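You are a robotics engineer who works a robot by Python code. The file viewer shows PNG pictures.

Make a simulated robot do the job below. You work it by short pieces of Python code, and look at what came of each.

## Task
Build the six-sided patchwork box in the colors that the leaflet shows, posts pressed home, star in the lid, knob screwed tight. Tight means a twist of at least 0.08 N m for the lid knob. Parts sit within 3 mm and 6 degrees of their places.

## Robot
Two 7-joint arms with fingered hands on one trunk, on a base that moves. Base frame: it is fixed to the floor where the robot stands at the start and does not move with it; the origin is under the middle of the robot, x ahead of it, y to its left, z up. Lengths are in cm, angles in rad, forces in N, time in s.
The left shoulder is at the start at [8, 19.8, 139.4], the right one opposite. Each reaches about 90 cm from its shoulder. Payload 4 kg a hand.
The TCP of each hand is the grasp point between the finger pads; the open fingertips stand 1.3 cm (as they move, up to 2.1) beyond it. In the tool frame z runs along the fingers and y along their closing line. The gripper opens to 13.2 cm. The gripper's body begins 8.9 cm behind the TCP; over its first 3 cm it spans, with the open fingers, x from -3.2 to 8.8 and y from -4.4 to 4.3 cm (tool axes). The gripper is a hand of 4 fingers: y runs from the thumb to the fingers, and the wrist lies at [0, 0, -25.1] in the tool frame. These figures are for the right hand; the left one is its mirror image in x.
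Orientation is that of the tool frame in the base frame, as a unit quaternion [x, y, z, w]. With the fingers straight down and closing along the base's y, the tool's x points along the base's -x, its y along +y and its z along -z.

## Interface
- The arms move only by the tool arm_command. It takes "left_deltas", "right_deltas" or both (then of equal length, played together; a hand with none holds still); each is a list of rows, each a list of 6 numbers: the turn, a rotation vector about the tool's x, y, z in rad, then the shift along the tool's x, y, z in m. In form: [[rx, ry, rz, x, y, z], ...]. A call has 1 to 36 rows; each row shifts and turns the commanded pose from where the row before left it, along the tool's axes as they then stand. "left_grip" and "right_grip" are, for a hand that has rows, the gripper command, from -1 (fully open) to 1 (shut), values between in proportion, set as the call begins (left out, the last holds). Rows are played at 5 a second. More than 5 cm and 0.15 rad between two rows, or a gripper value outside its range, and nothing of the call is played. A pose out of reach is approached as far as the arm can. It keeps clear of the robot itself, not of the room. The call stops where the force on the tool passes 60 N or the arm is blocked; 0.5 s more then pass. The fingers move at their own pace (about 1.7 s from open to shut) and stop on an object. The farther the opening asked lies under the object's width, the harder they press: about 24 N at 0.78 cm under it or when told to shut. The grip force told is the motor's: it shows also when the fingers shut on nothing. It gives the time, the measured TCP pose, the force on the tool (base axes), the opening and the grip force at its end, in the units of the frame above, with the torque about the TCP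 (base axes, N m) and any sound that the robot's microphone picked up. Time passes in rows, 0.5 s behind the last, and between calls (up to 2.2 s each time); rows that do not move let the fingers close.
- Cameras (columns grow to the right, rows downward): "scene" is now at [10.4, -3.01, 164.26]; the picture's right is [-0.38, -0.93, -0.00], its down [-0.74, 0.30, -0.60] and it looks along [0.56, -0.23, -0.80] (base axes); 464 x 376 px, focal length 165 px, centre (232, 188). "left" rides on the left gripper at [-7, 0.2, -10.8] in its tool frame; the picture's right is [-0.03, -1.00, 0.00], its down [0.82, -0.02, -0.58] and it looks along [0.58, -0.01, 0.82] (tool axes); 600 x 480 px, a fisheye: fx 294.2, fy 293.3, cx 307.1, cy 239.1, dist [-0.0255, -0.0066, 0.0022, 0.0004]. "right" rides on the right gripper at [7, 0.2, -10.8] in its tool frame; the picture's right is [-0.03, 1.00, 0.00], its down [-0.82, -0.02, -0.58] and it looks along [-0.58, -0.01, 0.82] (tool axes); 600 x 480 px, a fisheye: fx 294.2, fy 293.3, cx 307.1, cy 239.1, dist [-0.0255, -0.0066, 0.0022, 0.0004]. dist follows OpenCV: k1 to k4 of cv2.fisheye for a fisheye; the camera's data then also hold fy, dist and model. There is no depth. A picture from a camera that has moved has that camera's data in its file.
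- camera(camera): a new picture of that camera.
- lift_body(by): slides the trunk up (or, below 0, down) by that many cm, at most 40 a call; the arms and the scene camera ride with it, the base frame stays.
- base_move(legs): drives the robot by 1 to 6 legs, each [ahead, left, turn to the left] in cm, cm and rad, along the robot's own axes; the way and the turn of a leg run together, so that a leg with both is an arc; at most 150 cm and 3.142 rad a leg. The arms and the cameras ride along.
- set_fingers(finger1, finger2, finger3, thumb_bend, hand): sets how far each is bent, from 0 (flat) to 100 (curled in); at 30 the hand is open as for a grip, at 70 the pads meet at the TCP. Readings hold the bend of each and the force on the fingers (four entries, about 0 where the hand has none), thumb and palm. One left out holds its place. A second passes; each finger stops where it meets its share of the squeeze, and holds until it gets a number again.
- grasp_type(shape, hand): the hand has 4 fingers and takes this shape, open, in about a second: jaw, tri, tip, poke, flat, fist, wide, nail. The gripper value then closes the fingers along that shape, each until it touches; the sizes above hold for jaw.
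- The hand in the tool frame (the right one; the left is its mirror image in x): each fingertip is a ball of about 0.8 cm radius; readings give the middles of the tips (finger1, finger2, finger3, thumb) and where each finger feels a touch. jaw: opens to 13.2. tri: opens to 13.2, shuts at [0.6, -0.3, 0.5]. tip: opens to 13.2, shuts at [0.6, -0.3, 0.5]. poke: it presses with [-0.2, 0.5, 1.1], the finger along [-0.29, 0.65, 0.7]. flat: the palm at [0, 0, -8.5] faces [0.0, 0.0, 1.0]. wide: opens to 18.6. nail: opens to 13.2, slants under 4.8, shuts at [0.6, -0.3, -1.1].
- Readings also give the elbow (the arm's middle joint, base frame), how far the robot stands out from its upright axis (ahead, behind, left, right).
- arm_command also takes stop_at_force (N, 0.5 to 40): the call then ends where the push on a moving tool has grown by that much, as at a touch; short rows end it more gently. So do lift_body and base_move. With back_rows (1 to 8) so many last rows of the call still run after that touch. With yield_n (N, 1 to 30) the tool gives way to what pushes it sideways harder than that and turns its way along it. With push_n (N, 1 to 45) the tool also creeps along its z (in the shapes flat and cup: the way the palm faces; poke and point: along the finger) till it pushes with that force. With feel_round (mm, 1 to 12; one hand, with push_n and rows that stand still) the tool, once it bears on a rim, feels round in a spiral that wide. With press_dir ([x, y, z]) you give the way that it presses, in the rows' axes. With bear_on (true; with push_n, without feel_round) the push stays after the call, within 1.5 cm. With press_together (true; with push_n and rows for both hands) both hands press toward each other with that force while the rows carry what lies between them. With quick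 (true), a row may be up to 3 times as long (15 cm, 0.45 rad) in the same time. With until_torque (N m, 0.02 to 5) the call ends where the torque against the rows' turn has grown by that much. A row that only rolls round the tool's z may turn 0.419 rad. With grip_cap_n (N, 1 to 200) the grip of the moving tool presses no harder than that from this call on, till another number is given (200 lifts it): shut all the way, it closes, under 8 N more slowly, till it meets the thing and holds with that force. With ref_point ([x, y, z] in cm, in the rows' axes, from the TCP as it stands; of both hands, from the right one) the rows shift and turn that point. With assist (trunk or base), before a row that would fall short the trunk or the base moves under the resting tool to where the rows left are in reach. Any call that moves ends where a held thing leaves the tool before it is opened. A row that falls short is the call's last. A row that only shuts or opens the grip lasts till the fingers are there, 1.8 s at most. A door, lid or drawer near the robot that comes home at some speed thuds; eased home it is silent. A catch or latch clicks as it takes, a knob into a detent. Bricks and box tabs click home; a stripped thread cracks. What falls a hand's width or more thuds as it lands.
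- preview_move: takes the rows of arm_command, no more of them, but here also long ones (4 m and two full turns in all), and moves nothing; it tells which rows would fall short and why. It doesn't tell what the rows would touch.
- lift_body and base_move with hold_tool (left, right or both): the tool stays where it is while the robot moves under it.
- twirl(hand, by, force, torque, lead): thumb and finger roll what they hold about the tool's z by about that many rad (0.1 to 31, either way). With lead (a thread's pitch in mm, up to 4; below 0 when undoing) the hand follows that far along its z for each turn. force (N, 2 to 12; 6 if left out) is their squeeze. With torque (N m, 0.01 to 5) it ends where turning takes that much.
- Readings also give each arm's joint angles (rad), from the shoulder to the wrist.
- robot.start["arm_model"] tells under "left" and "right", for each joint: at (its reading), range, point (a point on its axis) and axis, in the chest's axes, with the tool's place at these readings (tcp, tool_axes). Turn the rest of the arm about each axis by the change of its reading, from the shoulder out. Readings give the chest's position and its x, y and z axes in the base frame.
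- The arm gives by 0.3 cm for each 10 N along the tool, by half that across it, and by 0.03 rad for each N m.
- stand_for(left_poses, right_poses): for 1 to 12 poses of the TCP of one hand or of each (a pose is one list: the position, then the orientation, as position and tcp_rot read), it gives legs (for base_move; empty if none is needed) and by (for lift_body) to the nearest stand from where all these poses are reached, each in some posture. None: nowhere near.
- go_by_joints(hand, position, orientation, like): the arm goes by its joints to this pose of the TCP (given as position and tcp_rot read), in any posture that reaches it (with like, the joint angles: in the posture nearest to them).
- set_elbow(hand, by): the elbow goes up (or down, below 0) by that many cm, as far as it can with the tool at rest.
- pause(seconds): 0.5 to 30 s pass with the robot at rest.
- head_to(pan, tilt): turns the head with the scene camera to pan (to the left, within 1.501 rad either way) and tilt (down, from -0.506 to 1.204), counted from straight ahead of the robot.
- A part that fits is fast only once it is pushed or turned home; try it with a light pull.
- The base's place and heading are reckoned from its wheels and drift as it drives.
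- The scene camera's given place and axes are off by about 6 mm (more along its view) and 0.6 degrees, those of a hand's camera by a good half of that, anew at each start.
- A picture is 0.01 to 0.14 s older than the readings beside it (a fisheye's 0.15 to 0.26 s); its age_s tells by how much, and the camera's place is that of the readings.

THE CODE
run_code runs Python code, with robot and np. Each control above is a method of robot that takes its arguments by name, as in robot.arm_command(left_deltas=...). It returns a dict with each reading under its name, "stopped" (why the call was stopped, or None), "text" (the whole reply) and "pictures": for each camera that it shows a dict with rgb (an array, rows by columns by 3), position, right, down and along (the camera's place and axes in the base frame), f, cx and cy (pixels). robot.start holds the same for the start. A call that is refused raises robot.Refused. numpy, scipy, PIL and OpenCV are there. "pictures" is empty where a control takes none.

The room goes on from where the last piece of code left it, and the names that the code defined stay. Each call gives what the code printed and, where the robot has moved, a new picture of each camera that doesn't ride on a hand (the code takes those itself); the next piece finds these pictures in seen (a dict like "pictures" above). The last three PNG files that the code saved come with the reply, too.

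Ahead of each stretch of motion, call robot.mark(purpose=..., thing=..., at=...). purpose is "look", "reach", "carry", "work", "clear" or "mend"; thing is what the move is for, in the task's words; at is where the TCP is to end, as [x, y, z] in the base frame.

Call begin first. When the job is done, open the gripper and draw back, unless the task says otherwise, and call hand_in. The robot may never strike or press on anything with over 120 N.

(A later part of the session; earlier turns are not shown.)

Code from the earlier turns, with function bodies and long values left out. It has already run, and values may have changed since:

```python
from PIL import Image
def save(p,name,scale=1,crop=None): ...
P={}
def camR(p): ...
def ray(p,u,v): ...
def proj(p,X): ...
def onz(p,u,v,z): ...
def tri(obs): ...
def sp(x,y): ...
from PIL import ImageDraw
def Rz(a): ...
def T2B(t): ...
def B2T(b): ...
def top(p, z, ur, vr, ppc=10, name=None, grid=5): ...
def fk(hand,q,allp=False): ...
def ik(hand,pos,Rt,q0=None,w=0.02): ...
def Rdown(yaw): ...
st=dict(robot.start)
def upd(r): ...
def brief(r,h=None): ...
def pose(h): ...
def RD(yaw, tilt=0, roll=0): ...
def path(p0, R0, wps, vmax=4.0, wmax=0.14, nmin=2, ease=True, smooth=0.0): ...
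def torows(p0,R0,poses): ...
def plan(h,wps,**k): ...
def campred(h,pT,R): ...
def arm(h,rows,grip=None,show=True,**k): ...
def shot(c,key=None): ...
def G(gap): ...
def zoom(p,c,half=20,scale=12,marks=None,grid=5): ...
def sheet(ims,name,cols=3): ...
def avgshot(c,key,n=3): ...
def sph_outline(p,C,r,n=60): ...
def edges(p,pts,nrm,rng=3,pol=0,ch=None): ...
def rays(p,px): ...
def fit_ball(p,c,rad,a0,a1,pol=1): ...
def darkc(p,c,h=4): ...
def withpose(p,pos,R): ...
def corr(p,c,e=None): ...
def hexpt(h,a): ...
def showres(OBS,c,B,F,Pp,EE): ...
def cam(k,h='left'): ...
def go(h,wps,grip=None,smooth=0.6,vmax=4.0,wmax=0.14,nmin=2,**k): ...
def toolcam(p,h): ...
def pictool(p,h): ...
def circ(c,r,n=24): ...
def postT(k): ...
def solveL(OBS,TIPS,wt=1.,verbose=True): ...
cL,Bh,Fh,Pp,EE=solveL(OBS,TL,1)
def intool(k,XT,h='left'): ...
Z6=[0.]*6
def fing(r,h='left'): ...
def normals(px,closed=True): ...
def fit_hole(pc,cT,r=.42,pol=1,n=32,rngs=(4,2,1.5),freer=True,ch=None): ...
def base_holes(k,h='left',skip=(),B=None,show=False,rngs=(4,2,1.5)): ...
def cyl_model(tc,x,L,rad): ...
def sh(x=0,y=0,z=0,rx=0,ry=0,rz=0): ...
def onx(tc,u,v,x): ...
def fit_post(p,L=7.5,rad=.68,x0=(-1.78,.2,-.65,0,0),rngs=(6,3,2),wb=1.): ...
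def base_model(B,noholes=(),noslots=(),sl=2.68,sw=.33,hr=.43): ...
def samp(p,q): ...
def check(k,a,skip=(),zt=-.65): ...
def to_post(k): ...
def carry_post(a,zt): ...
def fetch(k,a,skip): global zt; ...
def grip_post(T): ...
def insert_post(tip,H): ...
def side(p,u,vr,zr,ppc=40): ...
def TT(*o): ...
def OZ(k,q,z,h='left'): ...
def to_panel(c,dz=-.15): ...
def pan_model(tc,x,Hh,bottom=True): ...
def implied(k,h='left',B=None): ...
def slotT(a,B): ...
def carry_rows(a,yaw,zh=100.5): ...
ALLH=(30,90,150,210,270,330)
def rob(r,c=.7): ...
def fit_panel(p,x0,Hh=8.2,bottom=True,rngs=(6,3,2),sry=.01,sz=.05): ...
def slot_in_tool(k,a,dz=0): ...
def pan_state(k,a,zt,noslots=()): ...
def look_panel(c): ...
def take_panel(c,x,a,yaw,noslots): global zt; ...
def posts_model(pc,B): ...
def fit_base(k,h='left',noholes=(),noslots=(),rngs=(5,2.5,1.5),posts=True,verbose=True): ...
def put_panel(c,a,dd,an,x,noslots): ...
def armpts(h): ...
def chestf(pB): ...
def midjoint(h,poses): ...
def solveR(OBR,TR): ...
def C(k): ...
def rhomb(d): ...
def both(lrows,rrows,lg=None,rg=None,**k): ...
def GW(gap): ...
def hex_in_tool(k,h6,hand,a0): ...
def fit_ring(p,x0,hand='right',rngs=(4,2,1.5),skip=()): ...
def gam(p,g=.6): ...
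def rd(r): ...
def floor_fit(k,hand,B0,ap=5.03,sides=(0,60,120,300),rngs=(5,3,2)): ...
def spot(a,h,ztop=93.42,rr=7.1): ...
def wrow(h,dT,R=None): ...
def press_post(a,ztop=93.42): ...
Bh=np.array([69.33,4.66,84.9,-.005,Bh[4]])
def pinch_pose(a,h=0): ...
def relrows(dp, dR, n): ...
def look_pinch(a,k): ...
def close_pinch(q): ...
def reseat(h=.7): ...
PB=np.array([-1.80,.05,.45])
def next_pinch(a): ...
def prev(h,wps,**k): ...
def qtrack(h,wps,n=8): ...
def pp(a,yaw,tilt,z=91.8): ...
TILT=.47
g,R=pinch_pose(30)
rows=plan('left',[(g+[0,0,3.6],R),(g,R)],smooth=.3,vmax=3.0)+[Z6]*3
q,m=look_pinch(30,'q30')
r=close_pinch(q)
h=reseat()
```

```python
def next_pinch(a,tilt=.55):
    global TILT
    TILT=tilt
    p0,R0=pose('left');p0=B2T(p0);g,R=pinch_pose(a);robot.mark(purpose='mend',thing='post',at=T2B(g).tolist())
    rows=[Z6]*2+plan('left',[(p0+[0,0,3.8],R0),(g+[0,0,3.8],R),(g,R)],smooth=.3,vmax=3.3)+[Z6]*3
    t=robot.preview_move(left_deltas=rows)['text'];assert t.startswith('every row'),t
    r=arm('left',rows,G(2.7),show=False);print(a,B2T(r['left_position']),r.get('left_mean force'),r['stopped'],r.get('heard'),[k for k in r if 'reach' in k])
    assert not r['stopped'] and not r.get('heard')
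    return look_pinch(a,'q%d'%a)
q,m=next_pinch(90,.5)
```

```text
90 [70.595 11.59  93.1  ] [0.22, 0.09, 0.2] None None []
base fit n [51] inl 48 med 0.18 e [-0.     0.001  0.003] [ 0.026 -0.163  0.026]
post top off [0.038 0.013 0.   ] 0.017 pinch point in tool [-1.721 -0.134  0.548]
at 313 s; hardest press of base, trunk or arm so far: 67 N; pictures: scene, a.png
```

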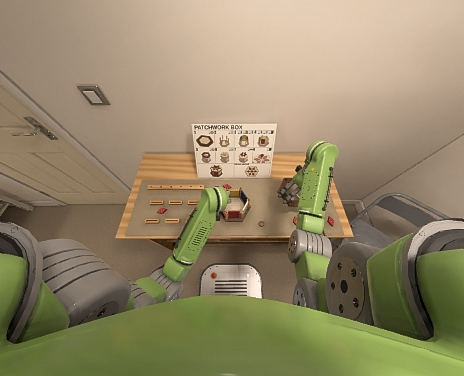

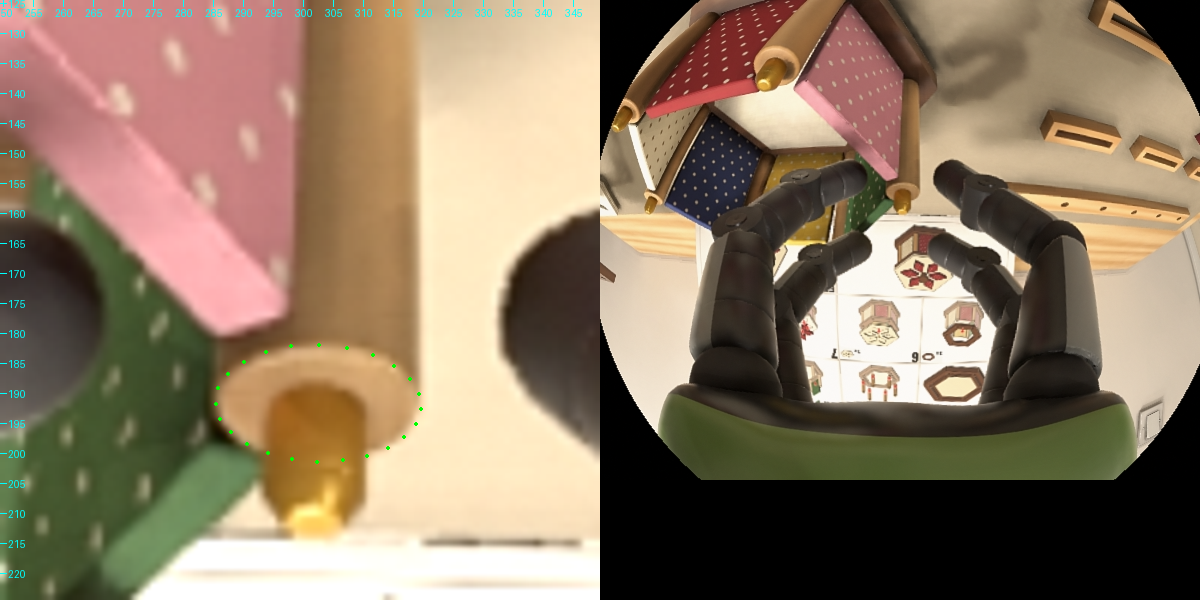

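```python
r=close_pinch(q)
assert r['left_finger forces'][0]>5
h=reseat();print(h)
assert h in('snap','held')
q,m=next_pinch(270,.52)
```

```text
{'finger_gap': 0.61, 'finger_force': 24.6, 'bend': [68.0, 71.0, 72.0, 67.0], 'finger forces': [21.3, 0.1, 0.0, 0.0, 21.3, 0.1], 'fingertips': [[-1.79, 1.4, 0.42], [1.73, 0.49, 0.41], [1.79, -0.45, 0.52], [-1.94, -1.16, 0.31]], 'touch': [[-1.93, 0.76, 0.39], None, None, [-1.86, -0.56, 0.41]]}
[-0.87 -0.25 -0.2 ] None
lift 0.62 [ 0.092  0.038 -0.1  ] None None
press -0.13 [-2.328  0.665  1.9  ] True snap
snap
270 [70.716 -2.33  92.9  ] [0.2, -0.16, 1.61] None None []
base fit n [46] inl 44 med 0.2 e [0.    0.002 0.005] [0.017 0.032 0.009]
post top off [ 0.039 -0.004  0.   ] 0.015 pinch point in tool [-1.86  -0.023  0.256]
at 322 s; hardest press of base, trunk or arm so far: 67 N; pictures: scene, a.png
```

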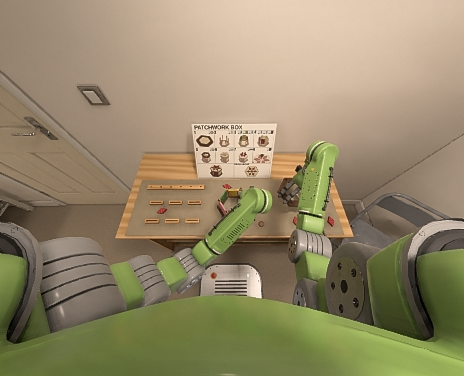

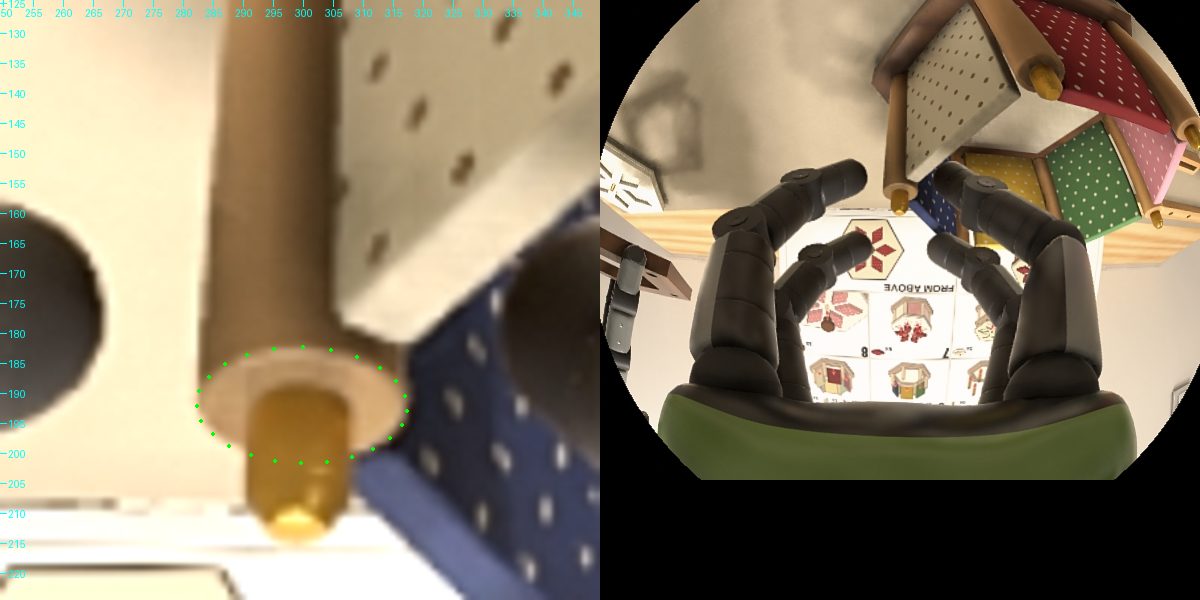

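```python
print(st['left_finger forces'])
r=close_pinch(q)
assert r['left_finger forces'][0]>5
h=reseat();print(h)
```

```text
[0.1, 0.0, 2.0, 0.1, 0.0, 0.0]
{'finger_gap': 0.53, 'finger_force': 17.4, 'bend': [67.0, 72.0, 71.0, 68.0], 'finger forces': [14.0, 0.0, 0.1, 0.0, 14.3, 0.0], 'fingertips': [[-1.76, 1.28, 0.52], [1.77, 0.55, 0.35], [1.83, -0.57, 0.43], [-1.92, -1.13, 0.48]], 'touch': [[-1.92, 0.8, 0.39], None, None, [-1.95, -0.56, 0.39]]}
[0.609 0.359 1.5  ] None
lift 0.8 [ 0.114 -0.277  0.   ] None None
press -0.18 [-1.282  2.068  2.2  ] True snap
snap
at 327 s; hardest press of base, trunk or arm so far: 67 N; pictures: scene
```

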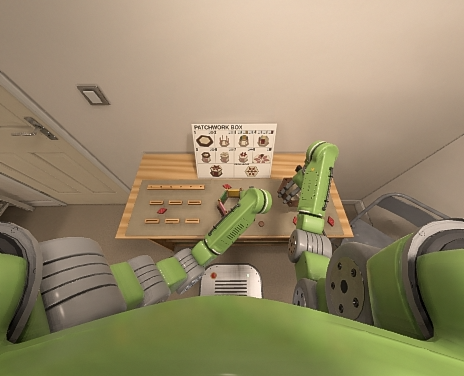

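```python
TILT=.52
g,R=pinch_pose(210);p0,R0=pose('left');p0=B2T(p0)
w=[(p0+[0,0,3.8],R0),(g+[0,0,3.8],R),(g,R)]
Q=qtrack('left',w);print(Q.round(2)[[0,len(Q)//2,-1]]);print(midjoint('left',[(T2B(a),b) for a,b in w]).round(2))
print(prev('left',w,smooth=.3,vmax=3.3)[:200]);print(st['left_joint angles'])
```

```text
[[-0.86  0.07  0.16  1.73  2.11  1.95  1.72  0.  ]
 [-0.7  -0.17  0.24  2.01  2.51  1.9   1.    0.  ]
 [-0.57 -0.22  0.19  2.    2.8   1.8   0.58  0.  ]]
[[ 8.56 19.01 -0.86  0.06  2.05  1.64  0.  ]
 [ 4.95 21.69 -0.57 -0.21  1.97  0.52  0.  ]
 [ 4.89 21.73 -0.57 -0.21  1.8   0.58  0.  ]]
every row is in reach
left fingertips at the last pose, as now bent (base frame): [[57.8, -23.1, 91.7], [59.0, -26.1, 93.6], [59.9, -25.9, 93.6], [60.0, -22.8, 91.8]]
[-0.857, 0.066, 0.143, 1.717, 2.133, 1.913, 1.752]
at 327 s; hardest press of base, trunk or arm so far: 67 N; pictures: scene
```

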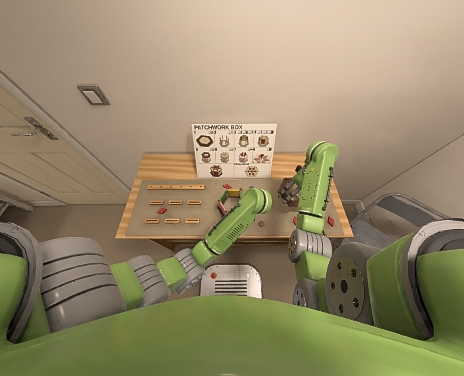

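```python
q,m=next_pinch(210,.52);print(st['left_finger forces'])
```

```text
210 [63.965  0.02  93.07 ] [0.1, -0.31, -0.03] None None []
base fit n [44] inl 41 med 0.16 e [-0.     0.001  0.004] [-0.094  0.028  0.045]
post top off [ 0.012 -0.037  0.   ] 0.015 pinch point in tool [-1.877  0.129  0.394]
[0.0, 0.0, 0.1, 0.1, 0.0, 0.1]
at 331 s; hardest press of base, trunk or arm so far: 67 N; pictures: scene, a.png
```

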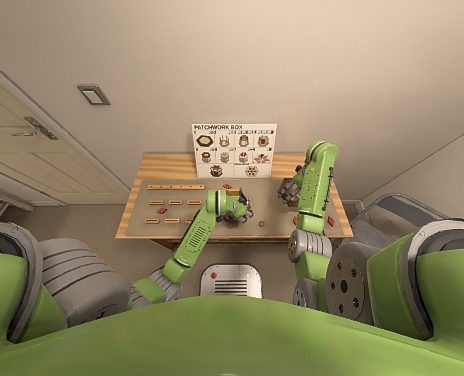

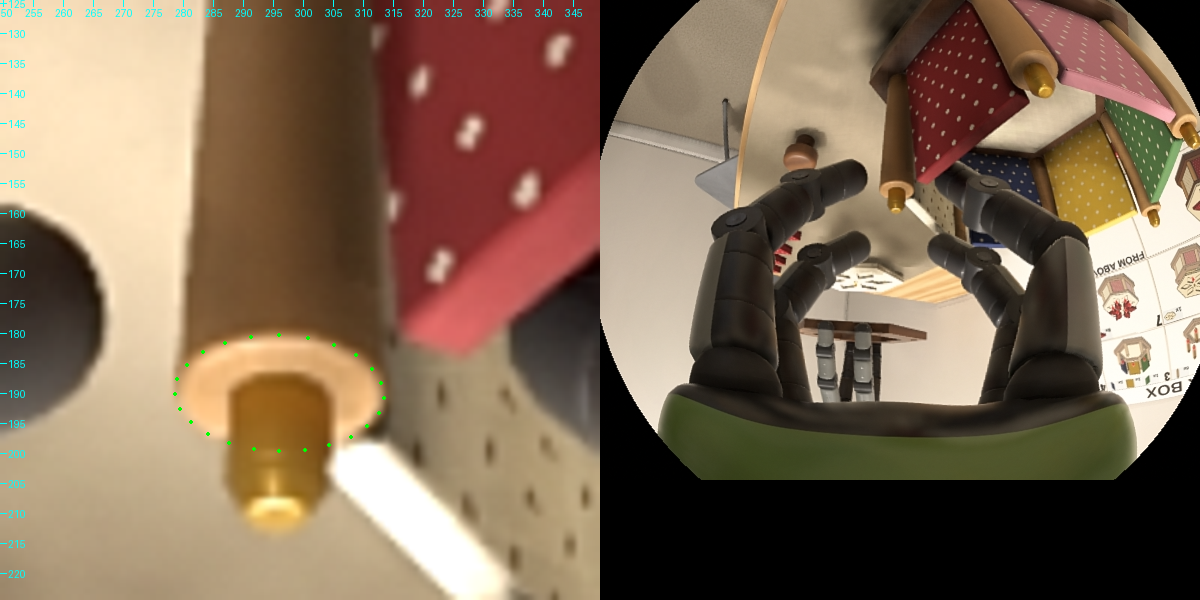

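```python
robot.mark(purpose='work',thing='post',at=pose('left')[0].tolist())
r=close_pinch(q)
assert r['left_finger forces'][0]>5
h=reseat();print(h)
```

```text
{'finger_gap': 0.72, 'finger_force': 10.8, 'bend': [69.0, 72.0, 71.0, 66.0], 'finger forces': [9.5, 0.1, 0.0, 0.1, 9.2, 0.0], 'fingertips': [[-1.79, 1.13, 0.4], [1.83, 0.41, 0.45], [1.86, -0.63, 0.4], [-1.85, -1.28, 0.47]], 'touch': [[-2.06, 0.58, 0.4], None, None, [-2.0, -0.8, 0.43]]}
[ 0.571  0.451 -0.4  ] None
lift 0.6 [-0.626 -0.582 -0.8  ] None None
press -0.27 [-0.376 -1.452  1.4  ] True pop, snap
pop, snap
at 336 s; hardest press of base, trunk or arm so far: 67 N; pictures: scene
```

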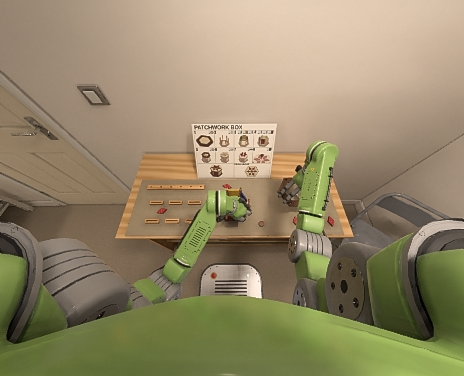

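```python
print(st['text'][:900])
pa=avgshot('left','t0',2)
z0=st['left_position'][2]
r=arm('left',[wrow('left',[0,0,.15])]*3+[Z6]*3,stop_at_force=2.5,show=False)
print('lift',round(r['left_position'][2]-z0,2),B2T(r['left_contact_force']),r.get('left_mean force'),r['left_torque'],r['stopped'],r.get('heard'));fing(r)
pb=avgshot('left','t1',2)
A=pa['rgb'];B=pb['rgb'];D=np.clip(128+3*(B-A),0,255)
sheet([Image.fromarray(x.astype(np.uint8)).crop((200,0,600,260)).resize((600,390)) for x in(A,B,D)],'a.png',3)
```

```text
time_s: 336.5
left_position: [59.19, -24.44, 92.81]
left_tcp_rot: [0.729, -0.635, 0.193, 0.169]
left_contact_force: [-0.9, -1.2, 1.4]
left_torque: [0.02, 0.03, 0.0]
left_finger_gap: 0.72
left_finger_force: 20.6
left_shape: tri
left_bend: [69.0, 72.0, 71.0, 66.0]
left_finger forces: [18.3, 0.0, 0.1, 0.0, 16.7, 0.0]
left_fingertips: [[-1.83, 0.99, 0.31], [1.77, 0.35, 0.4], [1.86, -0.63, 0.4], [-1.84, -1.2, 0.41]]
left_touch: [[-1.99, 0.63, 0.25], -, -, [-2.04, -0.74, 0.3]]
left_joint angles: [-0.576, -0.234, 0.209, 1.981, 2.805, 1.791, 0.588]
left_elbow: [40.37, 12.72, 106.62]
right_position: [57.3, -49.71, 95.79]
right_tcp_rot: [-0.067, 0.998, 0.002, 0.0]
right_contact_force: [-0.3, -0.3, -0.9]
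right_torque: [0.0, 0.01, -0.02]
right_finger_gap: 14.5
right_finger_force: 9.9
right_shape: wide
right_bend: [25.0, 25.0, 24.0, 22.0]
right_finger forces: [9.5, 8.0, 9.2, 0.0, 8.2, 0.1]
right_fing
lift 0.19 [-0.458 -2.567 -1.   ] None [-0.09, 0.0, -0.02] stopped in row 4 (left hand): the force on the tool changed by as much as was asked; the commanded pose now lies on the row's line, as far along as the tool got None
{'finger_gap': 0.62, 'finger_force': 14.1, 'bend': [69.0, 72.0, 71.0, 67.0], 'finger forces': [11.6, 0.1, 0.0, 0.1, 11.4, 0.0], 'fingertips': [[-1.79, 1.13, 0.39], [1.78, 0.44, 0.53], [1.86, -0.63, 0.4], [-1.71, -1.1, 0.55]], 'touch': [[-1.86, 0.64, 0.39], None, None, [-2.0, -0.82, 0.41]]}
at 338 s; hardest press of base, trunk or arm so far: 67 N; pictures: scene, a.png
```

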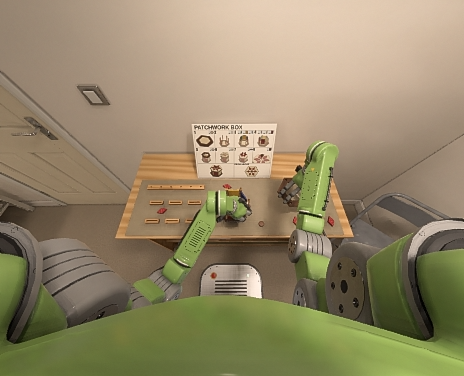

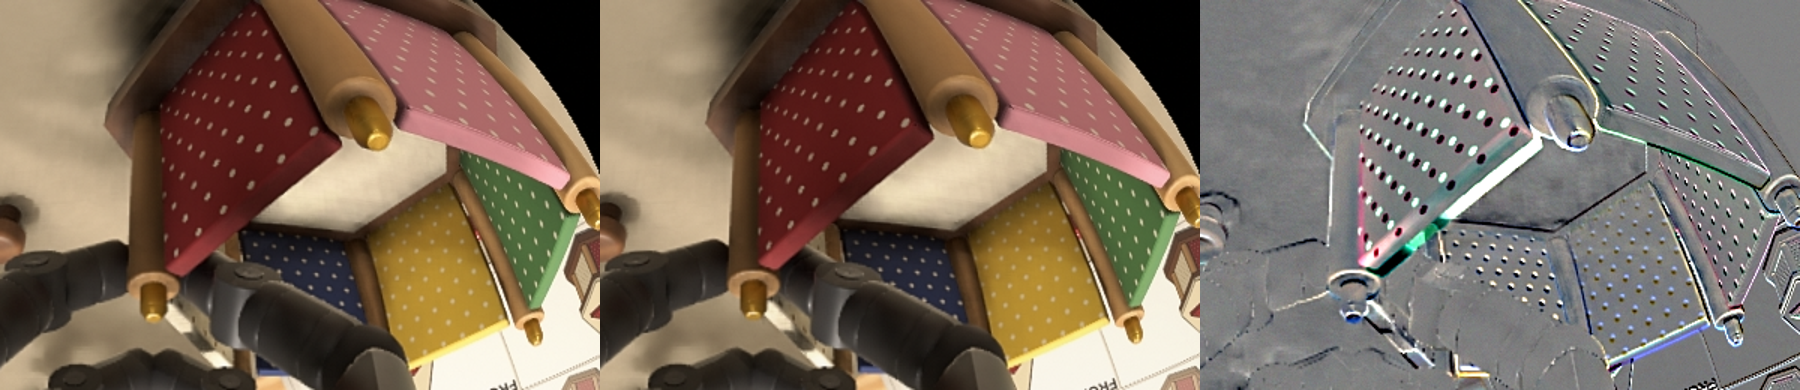

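```python
def post_h(k,a):
    fit_base(k,noholes=ALLH,noslots=(0,60,120,180,240,300),rngs=(7,4,2.5,1.5));pc=cam(k);c0=hexpt(Bh,a)+[0,0,7.5]
    c,r_,m,e=fit_hole(pc,c0,r=.69,pol=0,n=40,rngs=(5,3,2),freer=False);print(k,'top off',(c-c0).round(2),round(m,3),'in tool',intool(k,c).round(2),'implied',implied(k).round(2))
    return c
z0=st['left_position'][2]
r=arm('left',[wrow('left',[0,.05,.12])]*3+[Z6]*3,stop_at_force=3,show=False)
print('lift',round(r['left_position'][2]-z0,2),B2T(r['left_contact_force']),r.get('left_mean force'),r['left_torque'],r['stopped'],r.get('heard'));fing(r)
pb=avgshot('left','t2',2)
for k in('q210','t0','t1','t2'): post_h(k,210)
sheet([Image.fromarray(P[k]['rgb'].astype(np.uint8)).crop((200,0,600,260)).resize((600,390)) for k in('t0','t1','t2')],'a.png',3)
```

```text
lift -0.02 [ 0.174 -0.685  2.8  ] None [0.0, -0.02, 0.01] stopped in row 4 (left hand): the force on the tool changed by as much as was asked; the commanded pose now lies on the row's line, as far along as the tool got pop
{'finger_gap': 0.44, 'finger_force': 24.3, 'bend': [73.0, 72.0, 71.0, 69.0], 'finger forces': [0.0, 0.1, 0.0, 0.0, 0.1, 0.0], 'fingertips': [[-1.87, 0.3, 0.12], [1.78, 0.44, 0.53], [1.86, -0.63, 0.4], [-1.76, -0.53, 0.2]]}
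base fit n [44] inl 41 med 0.16 e [-0.     0.001  0.004] [-0.094  0.028  0.045]
q210 top off [ 0.01 -0.04  0.  ] 0.015 in tool [-1.57  0.13 -0.14] implied [69.41  4.59 84.86 -0.01]
base fit n [40] inl 36 med 0.26 e [-0.    -0.     0.008] [-0.106 -0.171  0.008]
t0 top off [0.03 0.14 0.  ] 0.014 in tool [-1.66 -0.1  -0.4 ] implied [69.39  4.74 84.89 -0.01]
base fit n [44] inl 36 med 0.21 e [-0.    -0.     0.012] [ 0.02  -0.164 -0.079]
t1 top off [0.04 0.06 0.  ] 0.012 in tool [-1.66 -0.11 -0.29] implied [69.25  4.7  84.97 -0.02]
base fit n [51] inl 32 med 0.47 e [-0.001 -0.002  0.002] [0.093 0.022 0.295]
t2 top off [0.14 0.11 0.  ] 0.053 in tool [-1.63  0.01  0.12] implied [69.21  4.62 84.59 -0.01]
at 340 s; hardest press of base, trunk or arm so far: 67 N; pictures: scene, a.png
```

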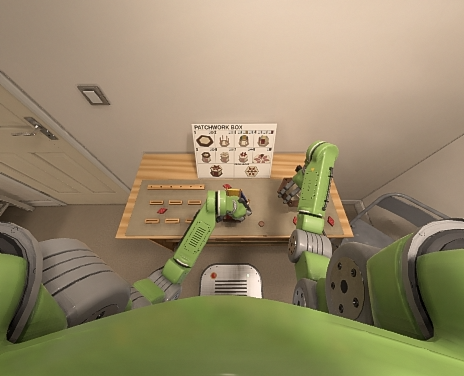

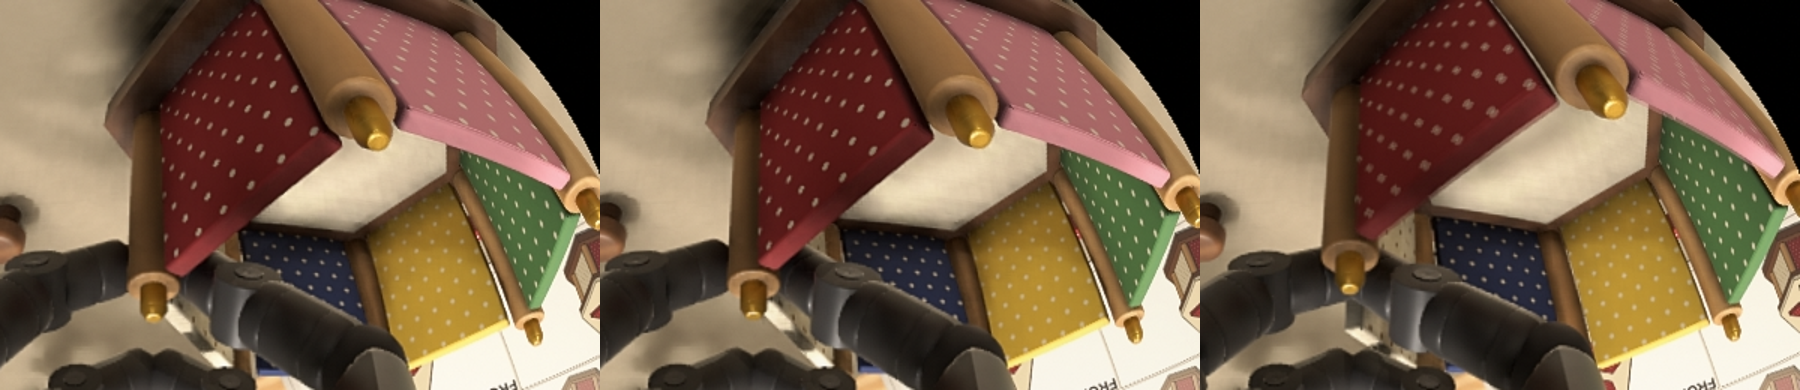

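```python
print(st['text'][:1000])
p=avgshot('left','t3',2);post_h('t3',210);save(gam(p,.8),'a.png',2)
```

```text
time_s: 339.1
left_position: [59.18, -24.33, 92.98]
left_tcp_rot: [0.729, -0.634, 0.195, 0.168]
left_contact_force: [-0.1, -0.7, 2.8]
left_torque: [0.0, -0.02, 0.01]
left_finger_gap: 0.44
left_finger_force: 24.3
left_shape: tri
left_bend: [73.0, 72.0, 71.0, 69.0]
left_finger forces: [0.0, 0.1, 0.0, 0.0, 0.1, 0.0]
left_fingertips: [[-1.87, 0.3, 0.12], [1.78, 0.44, 0.53], [1.86, -0.63, 0.4], [-1.76, -0.53, 0.2]]
left_joint angles: [-0.574, -0.237, 0.211, 1.984, 2.803, 1.792, 0.588]
left_elbow: [40.37, 12.72, 106.62]
right_position: [57.28, -49.69, 95.81]
right_tcp_rot: [-0.066, 0.998, 0.001, -0.001]
right_contact_force: [0.3, -0.2, -1.0]
right_torque: [-0.01, 0.0, 0.01]
right_finger_gap: 14.55
right_finger_force: 9.8
right_shape: wide
right_bend: [25.0, 25.0, 25.0, 22.0]
right_finger forces: [9.6, 8.4, 9.6, 0.0, 8.6, 0.0]
right_fingertips: [[1.74, 7.95, 0.19], [-1.8, 8.01, 0.07], [-1.85, -7.97, 0.25], [1.81, -8.06, 0.12]]
right_touch: [[1.77, 7.38, 0.02], [-1.81, 7.38, 0.06], [-1.82, -7.
base fit n [24] inl 16 med 0.51 e [ 0.001 -0.001  0.008] [-0.082  0.07   0.017]
t3 top off [0.07 0.05 0.  ] 0.037 in tool [-1.41  0.12 -0.27] implied [69.37  4.49 84.89 -0.01]
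at 340 s; hardest press of base, trunk or arm so far: 67 N; pictures: a.png
```

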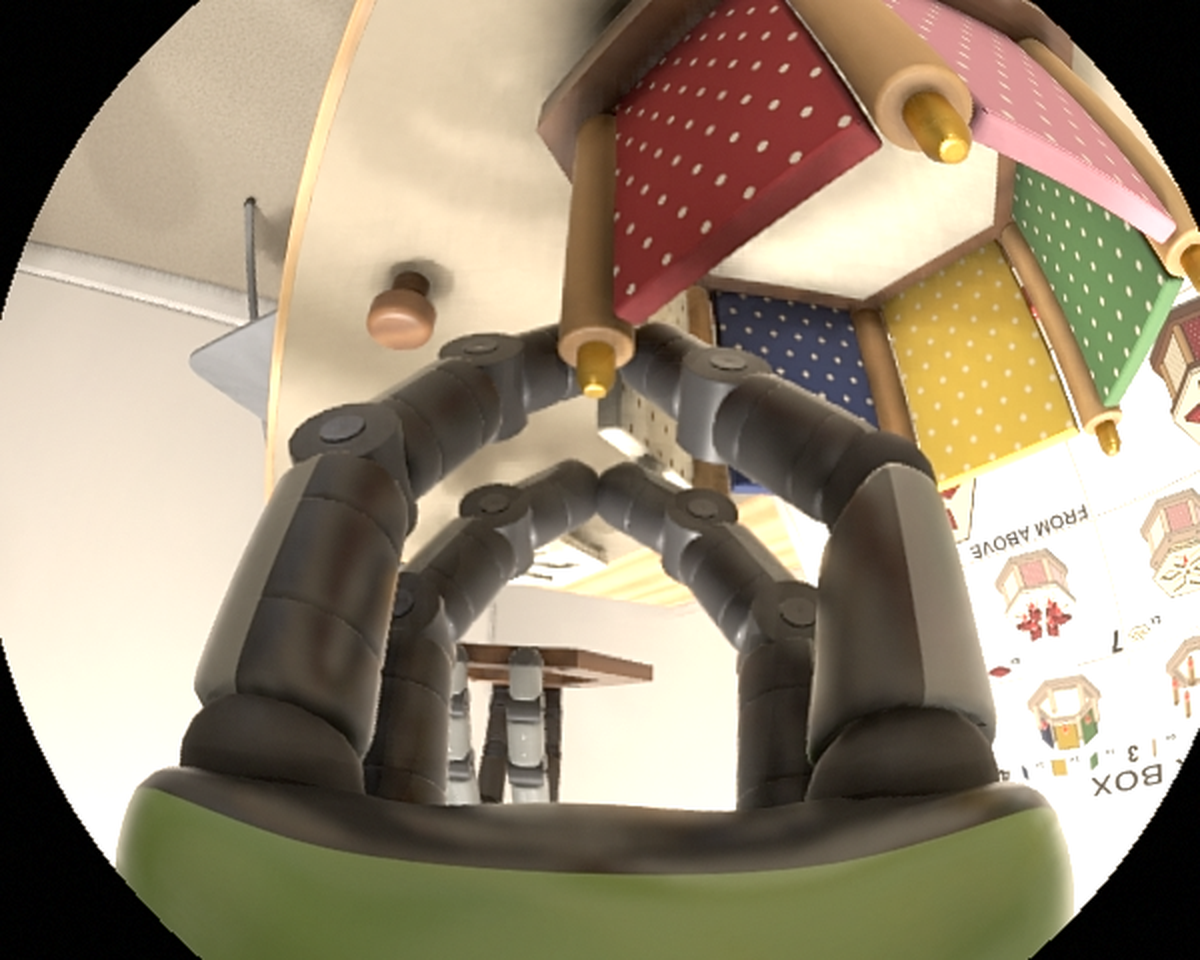

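```python
robot.mark(purpose='mend',thing='post',at=pose('left')[0].tolist())
r=arm('left',[Z6]*5,G(2.7),show=False);print(B2T(r['left_position']),r.get('left_mean force'),r['stopped'],r.get('heard'));fing(r)
p=avgshot('left','t4',2);post_h('t4',210)
sheet([gamI for gamI in [Image.fromarray(gam(P[k],.8)['rgb'].astype(np.uint8)).crop((200,0,600,270)).resize((920,621),Image.LANCZOS) for k in('q210','t4')]],'a.png',2)
```

```text
[63.958  0.039 92.93 ] [0.03, -0.27, -0.07] None None
{'finger_gap': 2.76, 'finger_force': 0.1, 'bend': [62.0, 62.0, 62.0, 61.0], 'finger forces': [0.0, 0.1, 0.1, 0.0, 0.0, 0.0], 'fingertips': [[-1.77, 2.19, 0.52], [1.79, 2.11, 0.44], [1.88, -2.04, 0.52], [-1.79, -2.22, 0.49]]}
base fit n [30] inl 20 med 0.43 e [-0.     0.     0.011] [-0.048 -0.017  0.15 ]
t4 top off [-0.18 -0.11  0.  ] 0.041 in tool [-1.58  0.46 -0.16] implied [69.32  4.56 84.75 -0.02]
at 342 s; hardest press of base, trunk or arm so far: 67 N; pictures: scene, a.png
```

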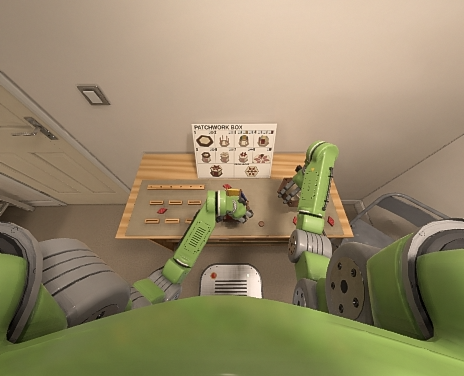

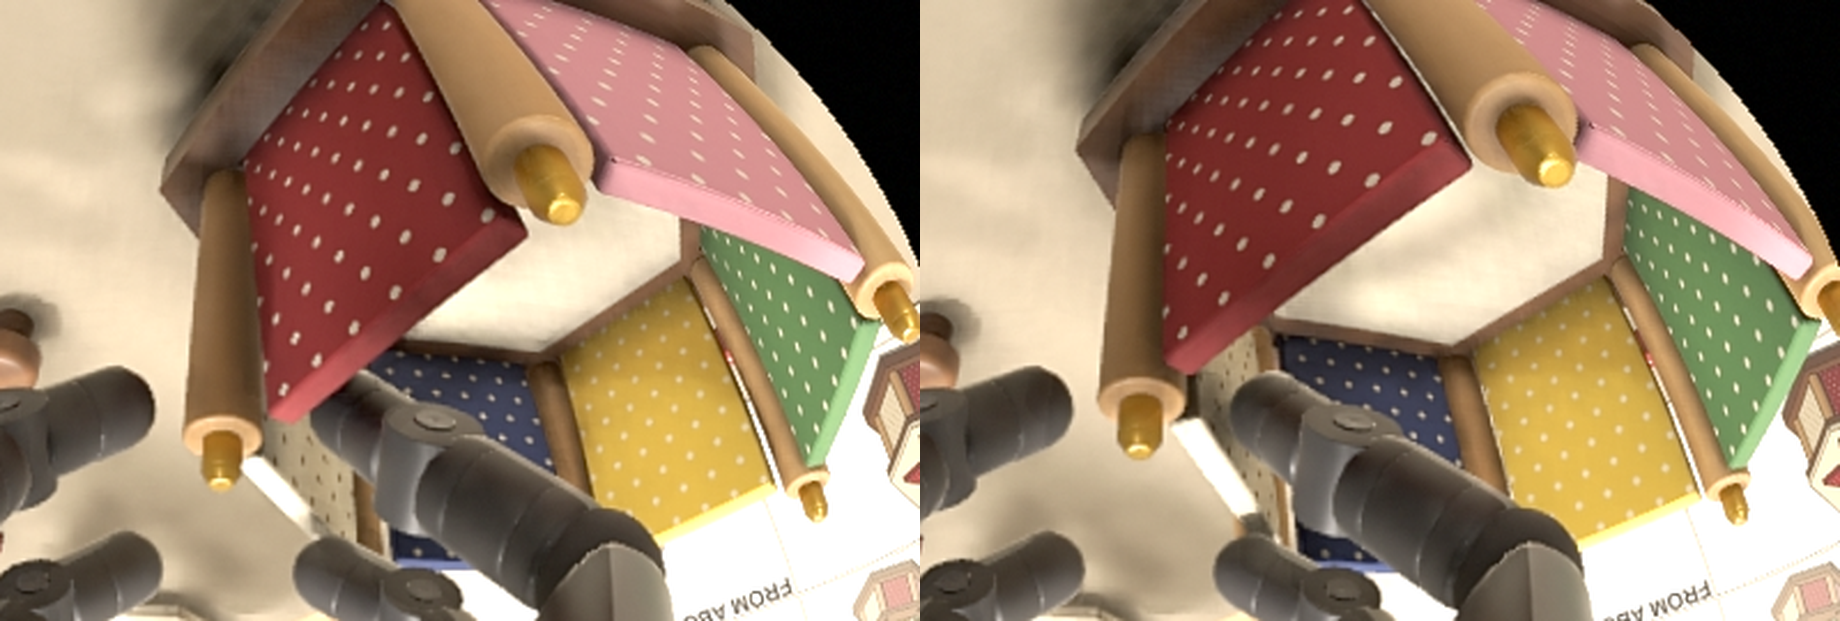

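```python
EE['t4']=EE['q210'].copy()
pc=cam('t4');pq=cam('q210')
for nm,a,b in [('210',(223,435),(1142-920,402)),('150',(542,157),(1526-920,120)),('30',(808,478),(1727-920,481)),('90',(887,285),(1826-920,288))]:
    f=lambda q:(200+q[0]/2.3-.3,q[1]/2.3-.3)
    print(nm,B2T(onz(pq,*f(a),92.4)).round(2),B2T(onz(pc,*f(b),92.4)).round(2),hexpt(Bh,int(nm)).round(2))
```

```text
210 [63.25  1.28 92.4 ] [62.69  2.32 92.4 ] [63.27  1.2  84.9 ]
150 [63.27  8.27 92.4 ] [63.33  9.3  92.4 ] [63.31  8.18 84.9 ]
30 [75.05  8.22 92.4 ] [74.9   8.29 92.4 ] [75.39  8.12 84.9 ]
90 [69.27 11.72 92.4 ] [69.45 12.17 92.4 ] [69.36 11.63 84.9 ]
at 342 s; hardest press of base, trunk or arm so far: 67 N; pictures: none, as the robot has not moved
```

```python
Bold=Bh.copy()
Bh=np.array([69.03,5.2,84.9,-.09,Bold[4]])
for it in range(2):
    im=fit_base('t4',noholes=ALLH,noslots=(0,60,120,180,240,300),rngs=(8,5,3,2,1.5));x=implied('t4');print(x)
    Bh[:2]=x[:2];Bh[3]=x[3]
im=fit_base('t4',noholes=ALLH,noslots=(0,60,120,180,240,300),rngs=(4,2,1.5))
pc=cam('t4');d=ImageDraw.Draw(im)
for a in range(30,390,60):
    for qx in proj(pc,circ(hexpt(Bh,a)+[0,0,7.5],.69,20)): d.ellipse([2*qx[0]-.5,2*qx[1]-.5,2*qx[0]+1.5,2*qx[1]+1.5],fill=(0,255,255))
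im.crop((400,0,1200,540)).resize((1600,1080),Image.LANCZOS).save('a.png');print(Bh);post_h('t4',210)
```

```text
base fit n [50] inl 43 med 0.24 e [-0.    -0.002 -0.003] [-0.068  0.049 -0.024]
[69.078  5.174 84.904 -0.087]
base fit n [50] inl 44 med 0.25 e [-0.001 -0.002  0.   ] [-0.038 -0.002 -0.017]
[69.078  5.174 84.892 -0.087]
base fit n [49] inl 44 med 0.25 e [-0.    -0.002 -0.001] [-0.03  -0.001 -0.029]
[69.078  5.174 84.9   -0.087  6.974]
base fit n [47] inl 41 med 0.28 e [-0.     0.001 -0.001] [0.006 0.008 0.026]
t4 top off [-0.    0.01  0.  ] 0.016 in tool [-2.53  0.13 -0.84] implied [69.08  5.18 84.88 -0.09]
at 342 s; hardest press of base, trunk or arm so far: 67 N; pictures: a.png
```

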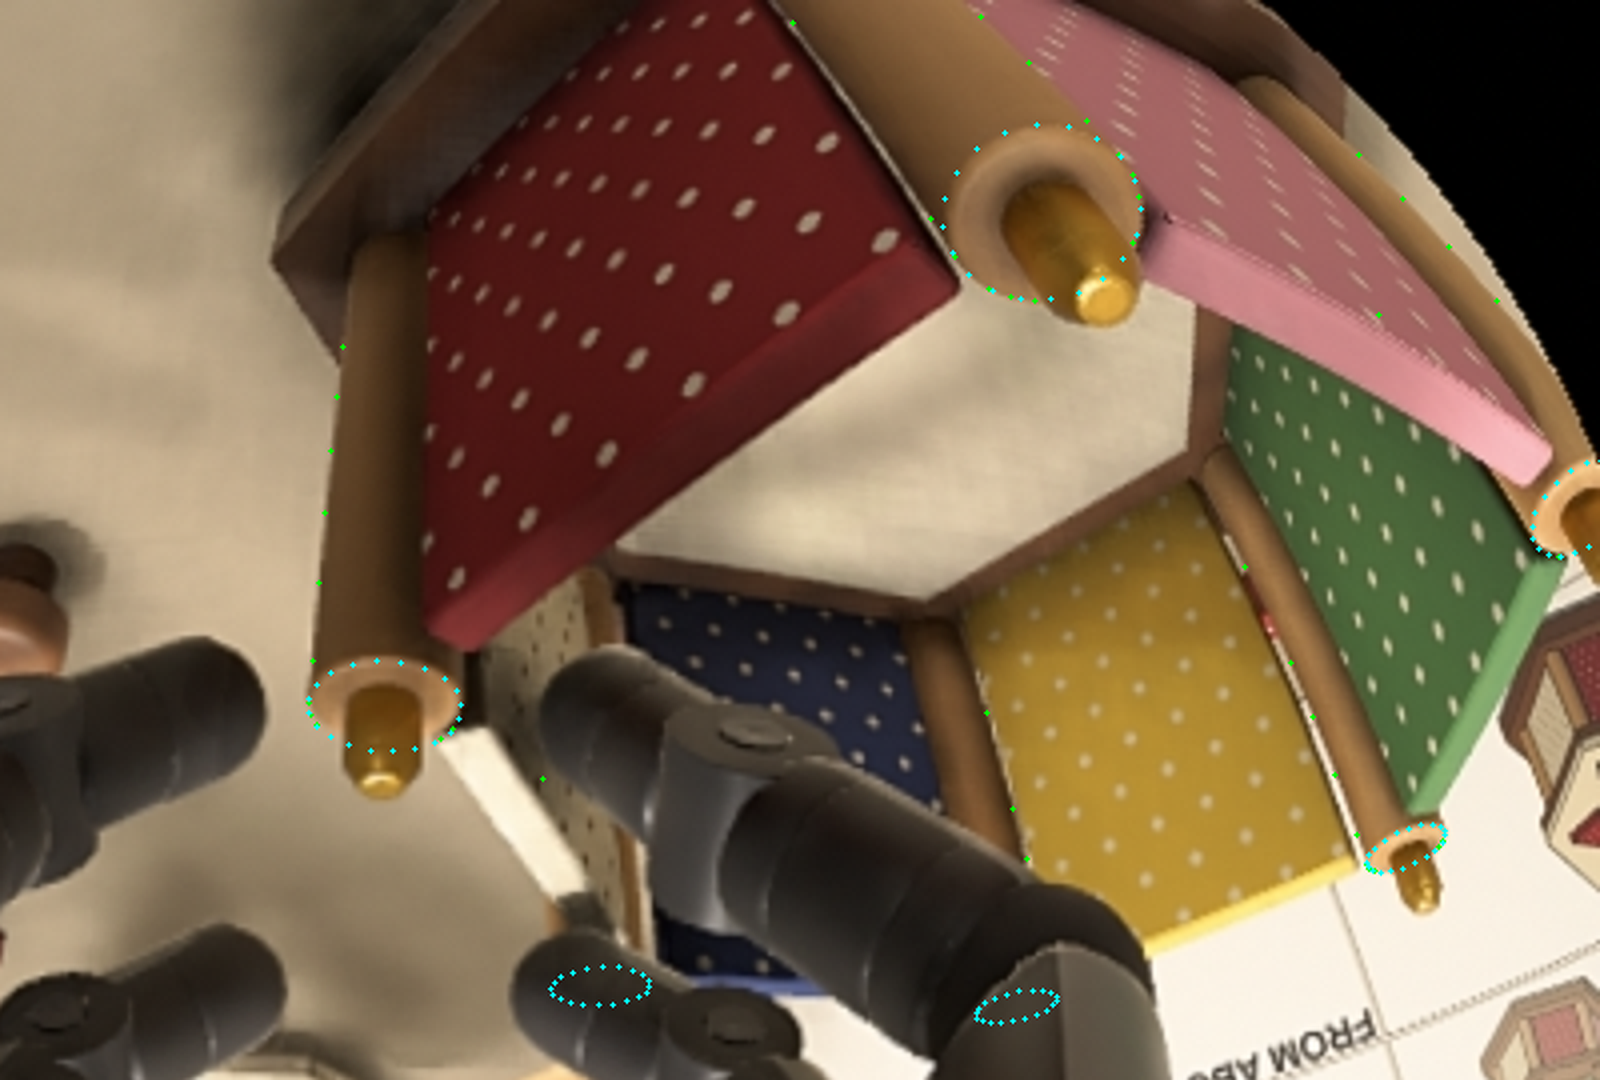

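```python
k='t4';c=hexpt(Bh,210)+[0,0,7.5];q=intool(k,c-[0,0,.65]);d=q-PB;print(d)
robot.mark(purpose='mend',thing='post',at=(pose('left')[0]+pose('left')[1]@d).tolist())
r=arm('left',[sh(*(d*.5))]*2+[Z6]*3,show=False);print(r.get('left_mean force'),r['left_finger forces'],r.get('heard'))
q,m=look_pinch(210,'q210b');print('perp',(q-PB)@[np.cos(TILT),0,np.sin(TILT)])
```

```text
[-1.038  0.078 -0.721]
[-0.44, 0.45, 0.08] [0.0, 0.0, 0.0, 0.0, 0.0, 0.0] None
base fit n [56] inl 46 med 0.19 e [-0.001 -0.002  0.001] [ 0.152 -0.107 -0.1  ]
post top off [-0.034  0.034  0.   ] 0.014 pinch point in tool [-1.854  0.033  0.335]
perp -0.10379165897921608
at 343 s; hardest press of base, trunk or arm so far: 67 N; pictures: scene, a.png
```

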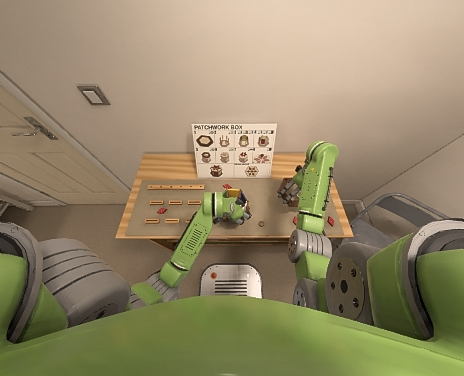

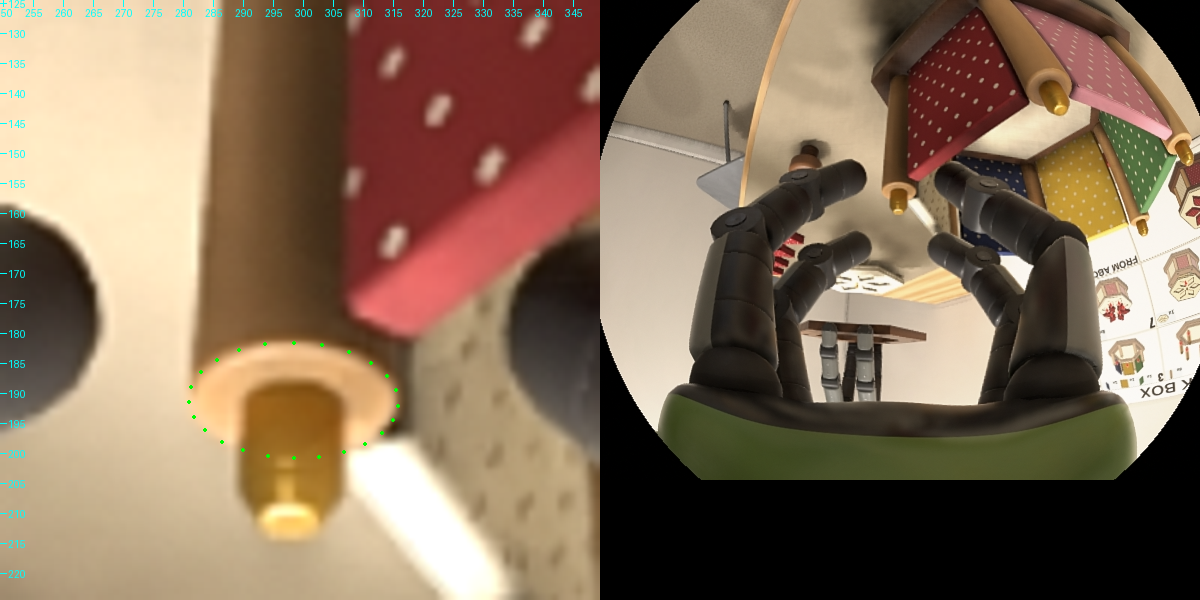

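```python
pv=np.array([np.cos(TILT),0,np.sin(TILT)]);d=-.13*pv
r=arm('left',[sh(*d)]+[Z6]*7,1,show=False,grip_cap_n=14)
if r['left_finger forces'][0]<5: r=upd(robot.pause(seconds=.6))
fing(r);print(B2T(r['left_contact_force']),r.get('heard'))
avgshot('left','t5',1);post_h('t5',210)
assert r['left_finger forces'][0]>5
h=reseat(.8);print(h);fing(st)
avgshot('left','t6',1);post_h('t6',210)
sheet([Image.fromarray(gam(P[k],.8)['rgb'].astype(np.uint8)).crop((200,0,600,270)).resize((920,621),Image.LANCZOS) for k in('t5','t6')],'a.png',2)
```

```text
{'finger_gap': 0.64, 'finger_force': 6.1, 'bend': [67.0, 71.0, 71.0, 67.0], 'finger forces': [9.1, 0.0, 0.1, 0.0, 8.9, 0.1], 'fingertips': [[-1.84, 1.37, 0.41], [1.79, 0.67, 0.36], [1.87, -0.47, 0.46], [-1.86, -1.13, 0.49]], 'touch': [[-1.9, 0.78, 0.41], None, None, [-1.91, -0.57, 0.39]]}
[0.832 0.342 1.3  ] pop
base fit n [52] inl 40 med 0.36 e [-0.001 -0.001  0.003] [ 0.154 -0.131 -0.042]
t5 top off [ 0.   -0.04  0.  ] 0.012 in tool [-1.39  0.13 -0.09] implied [68.89  5.27 84.93 -0.09]
lift 0.58 [ 0.669 -0.049  0.3  ] None None
press -0.31 [-0.304  0.74   1.3  ] True snap
snap
{'finger_gap': 0.65, 'finger_force': 13.2, 'bend': [67.0, 71.0, 72.0, 67.0], 'finger forces': [12.0, 0.0, 0.1, 0.1, 11.7, 0.0], 'fingertips': [[-1.83, 1.29, 0.44], [1.8, 0.62, 0.39], [1.81, -0.4, 0.36], [-1.78, -1.12, 0.49]], 'touch': [[-1.91, 0.81, 0.38], None, None, [-1.8, -0.52, 0.45]]}
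base fit n [43] inl 36 med 0.33 e [-0.    -0.     0.004] [ 0.064 -0.113 -0.089]
t6 top off [-0.07  0.12  0.  ] 0.019 in tool [-1.48  0.1  -0.63] implied [68.99  5.24 84.98 -0.09]
at 349 s; hardest press of base, trunk or arm so far: 67 N; pictures: scene, a.png
```

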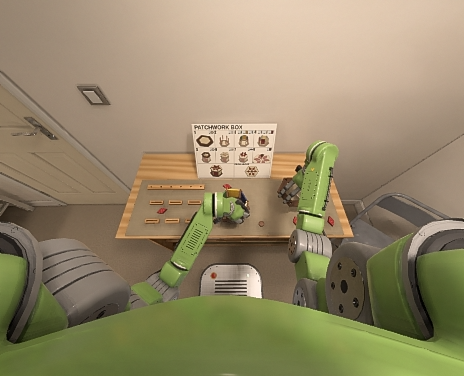

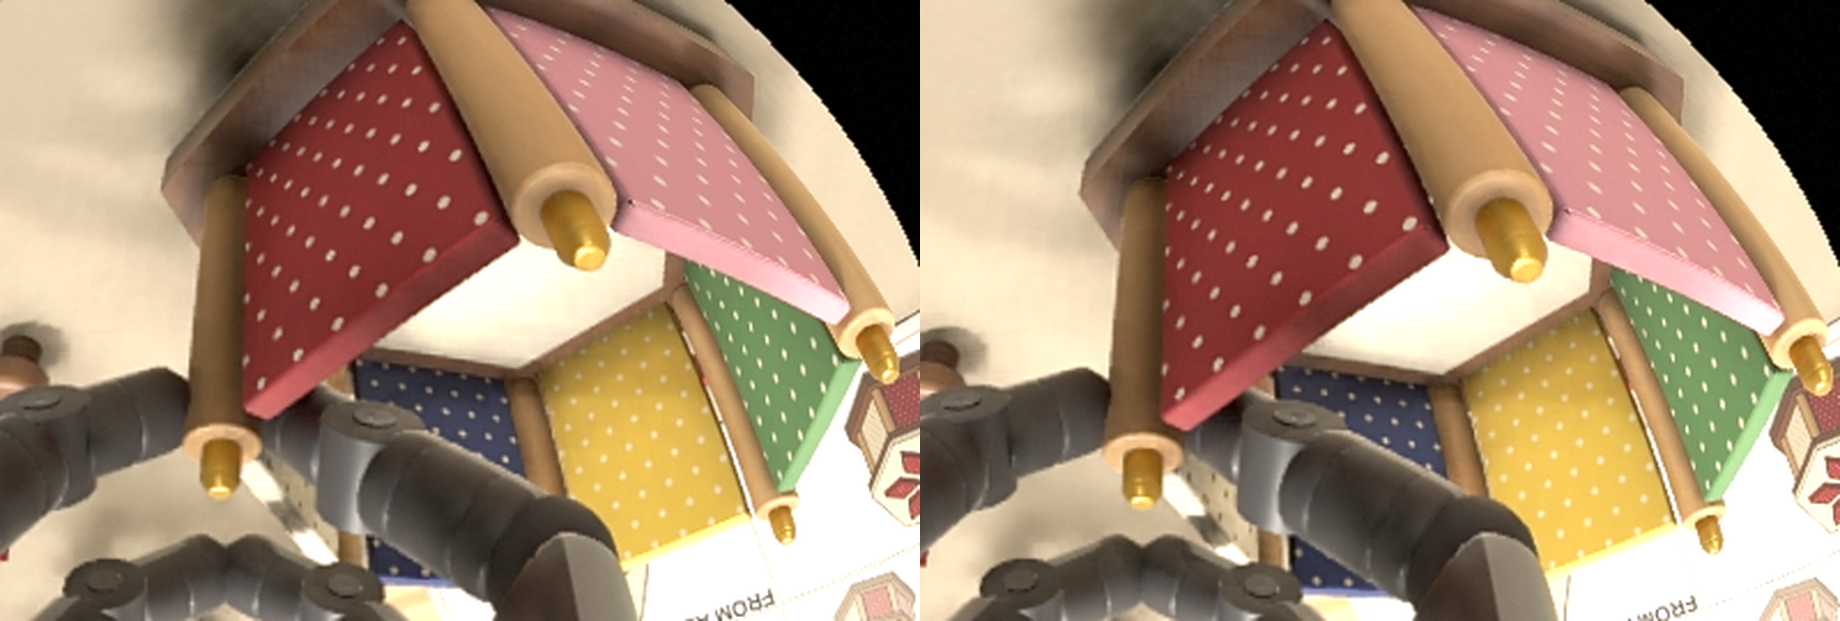

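```python
Bh[:2]=[69.03,5.2];Bh[3]=-.088
YAW={150:55,330:55,30:120,210:120,90:175,270:175}
q,m=next_pinch(270,.55);print(st['left_finger forces']);print('perp',(q-PB)@[np.cos(TILT),0,np.sin(TILT)],implied('q270'))
```

```text
270 [69.7   -1.699 92.89 ] [0.09, -0.09, 0.06] None None []
base fit n [44] inl 40 med 0.19 e [0.001 0.001 0.004] [ 0.08  -0.138 -0.128]
post top off [ 0.06  -0.007  0.   ] 0.015 pinch point in tool [-1.755  0.057  0.163]
[0.0, 0.1, 0.0, 0.0, 0.0, 0.0]
perp -0.11187143106678282 [68.991  5.289 85.04  -0.092]
at 353 s; hardest press of base, trunk or arm so far: 67 N; pictures: scene, a.png
```

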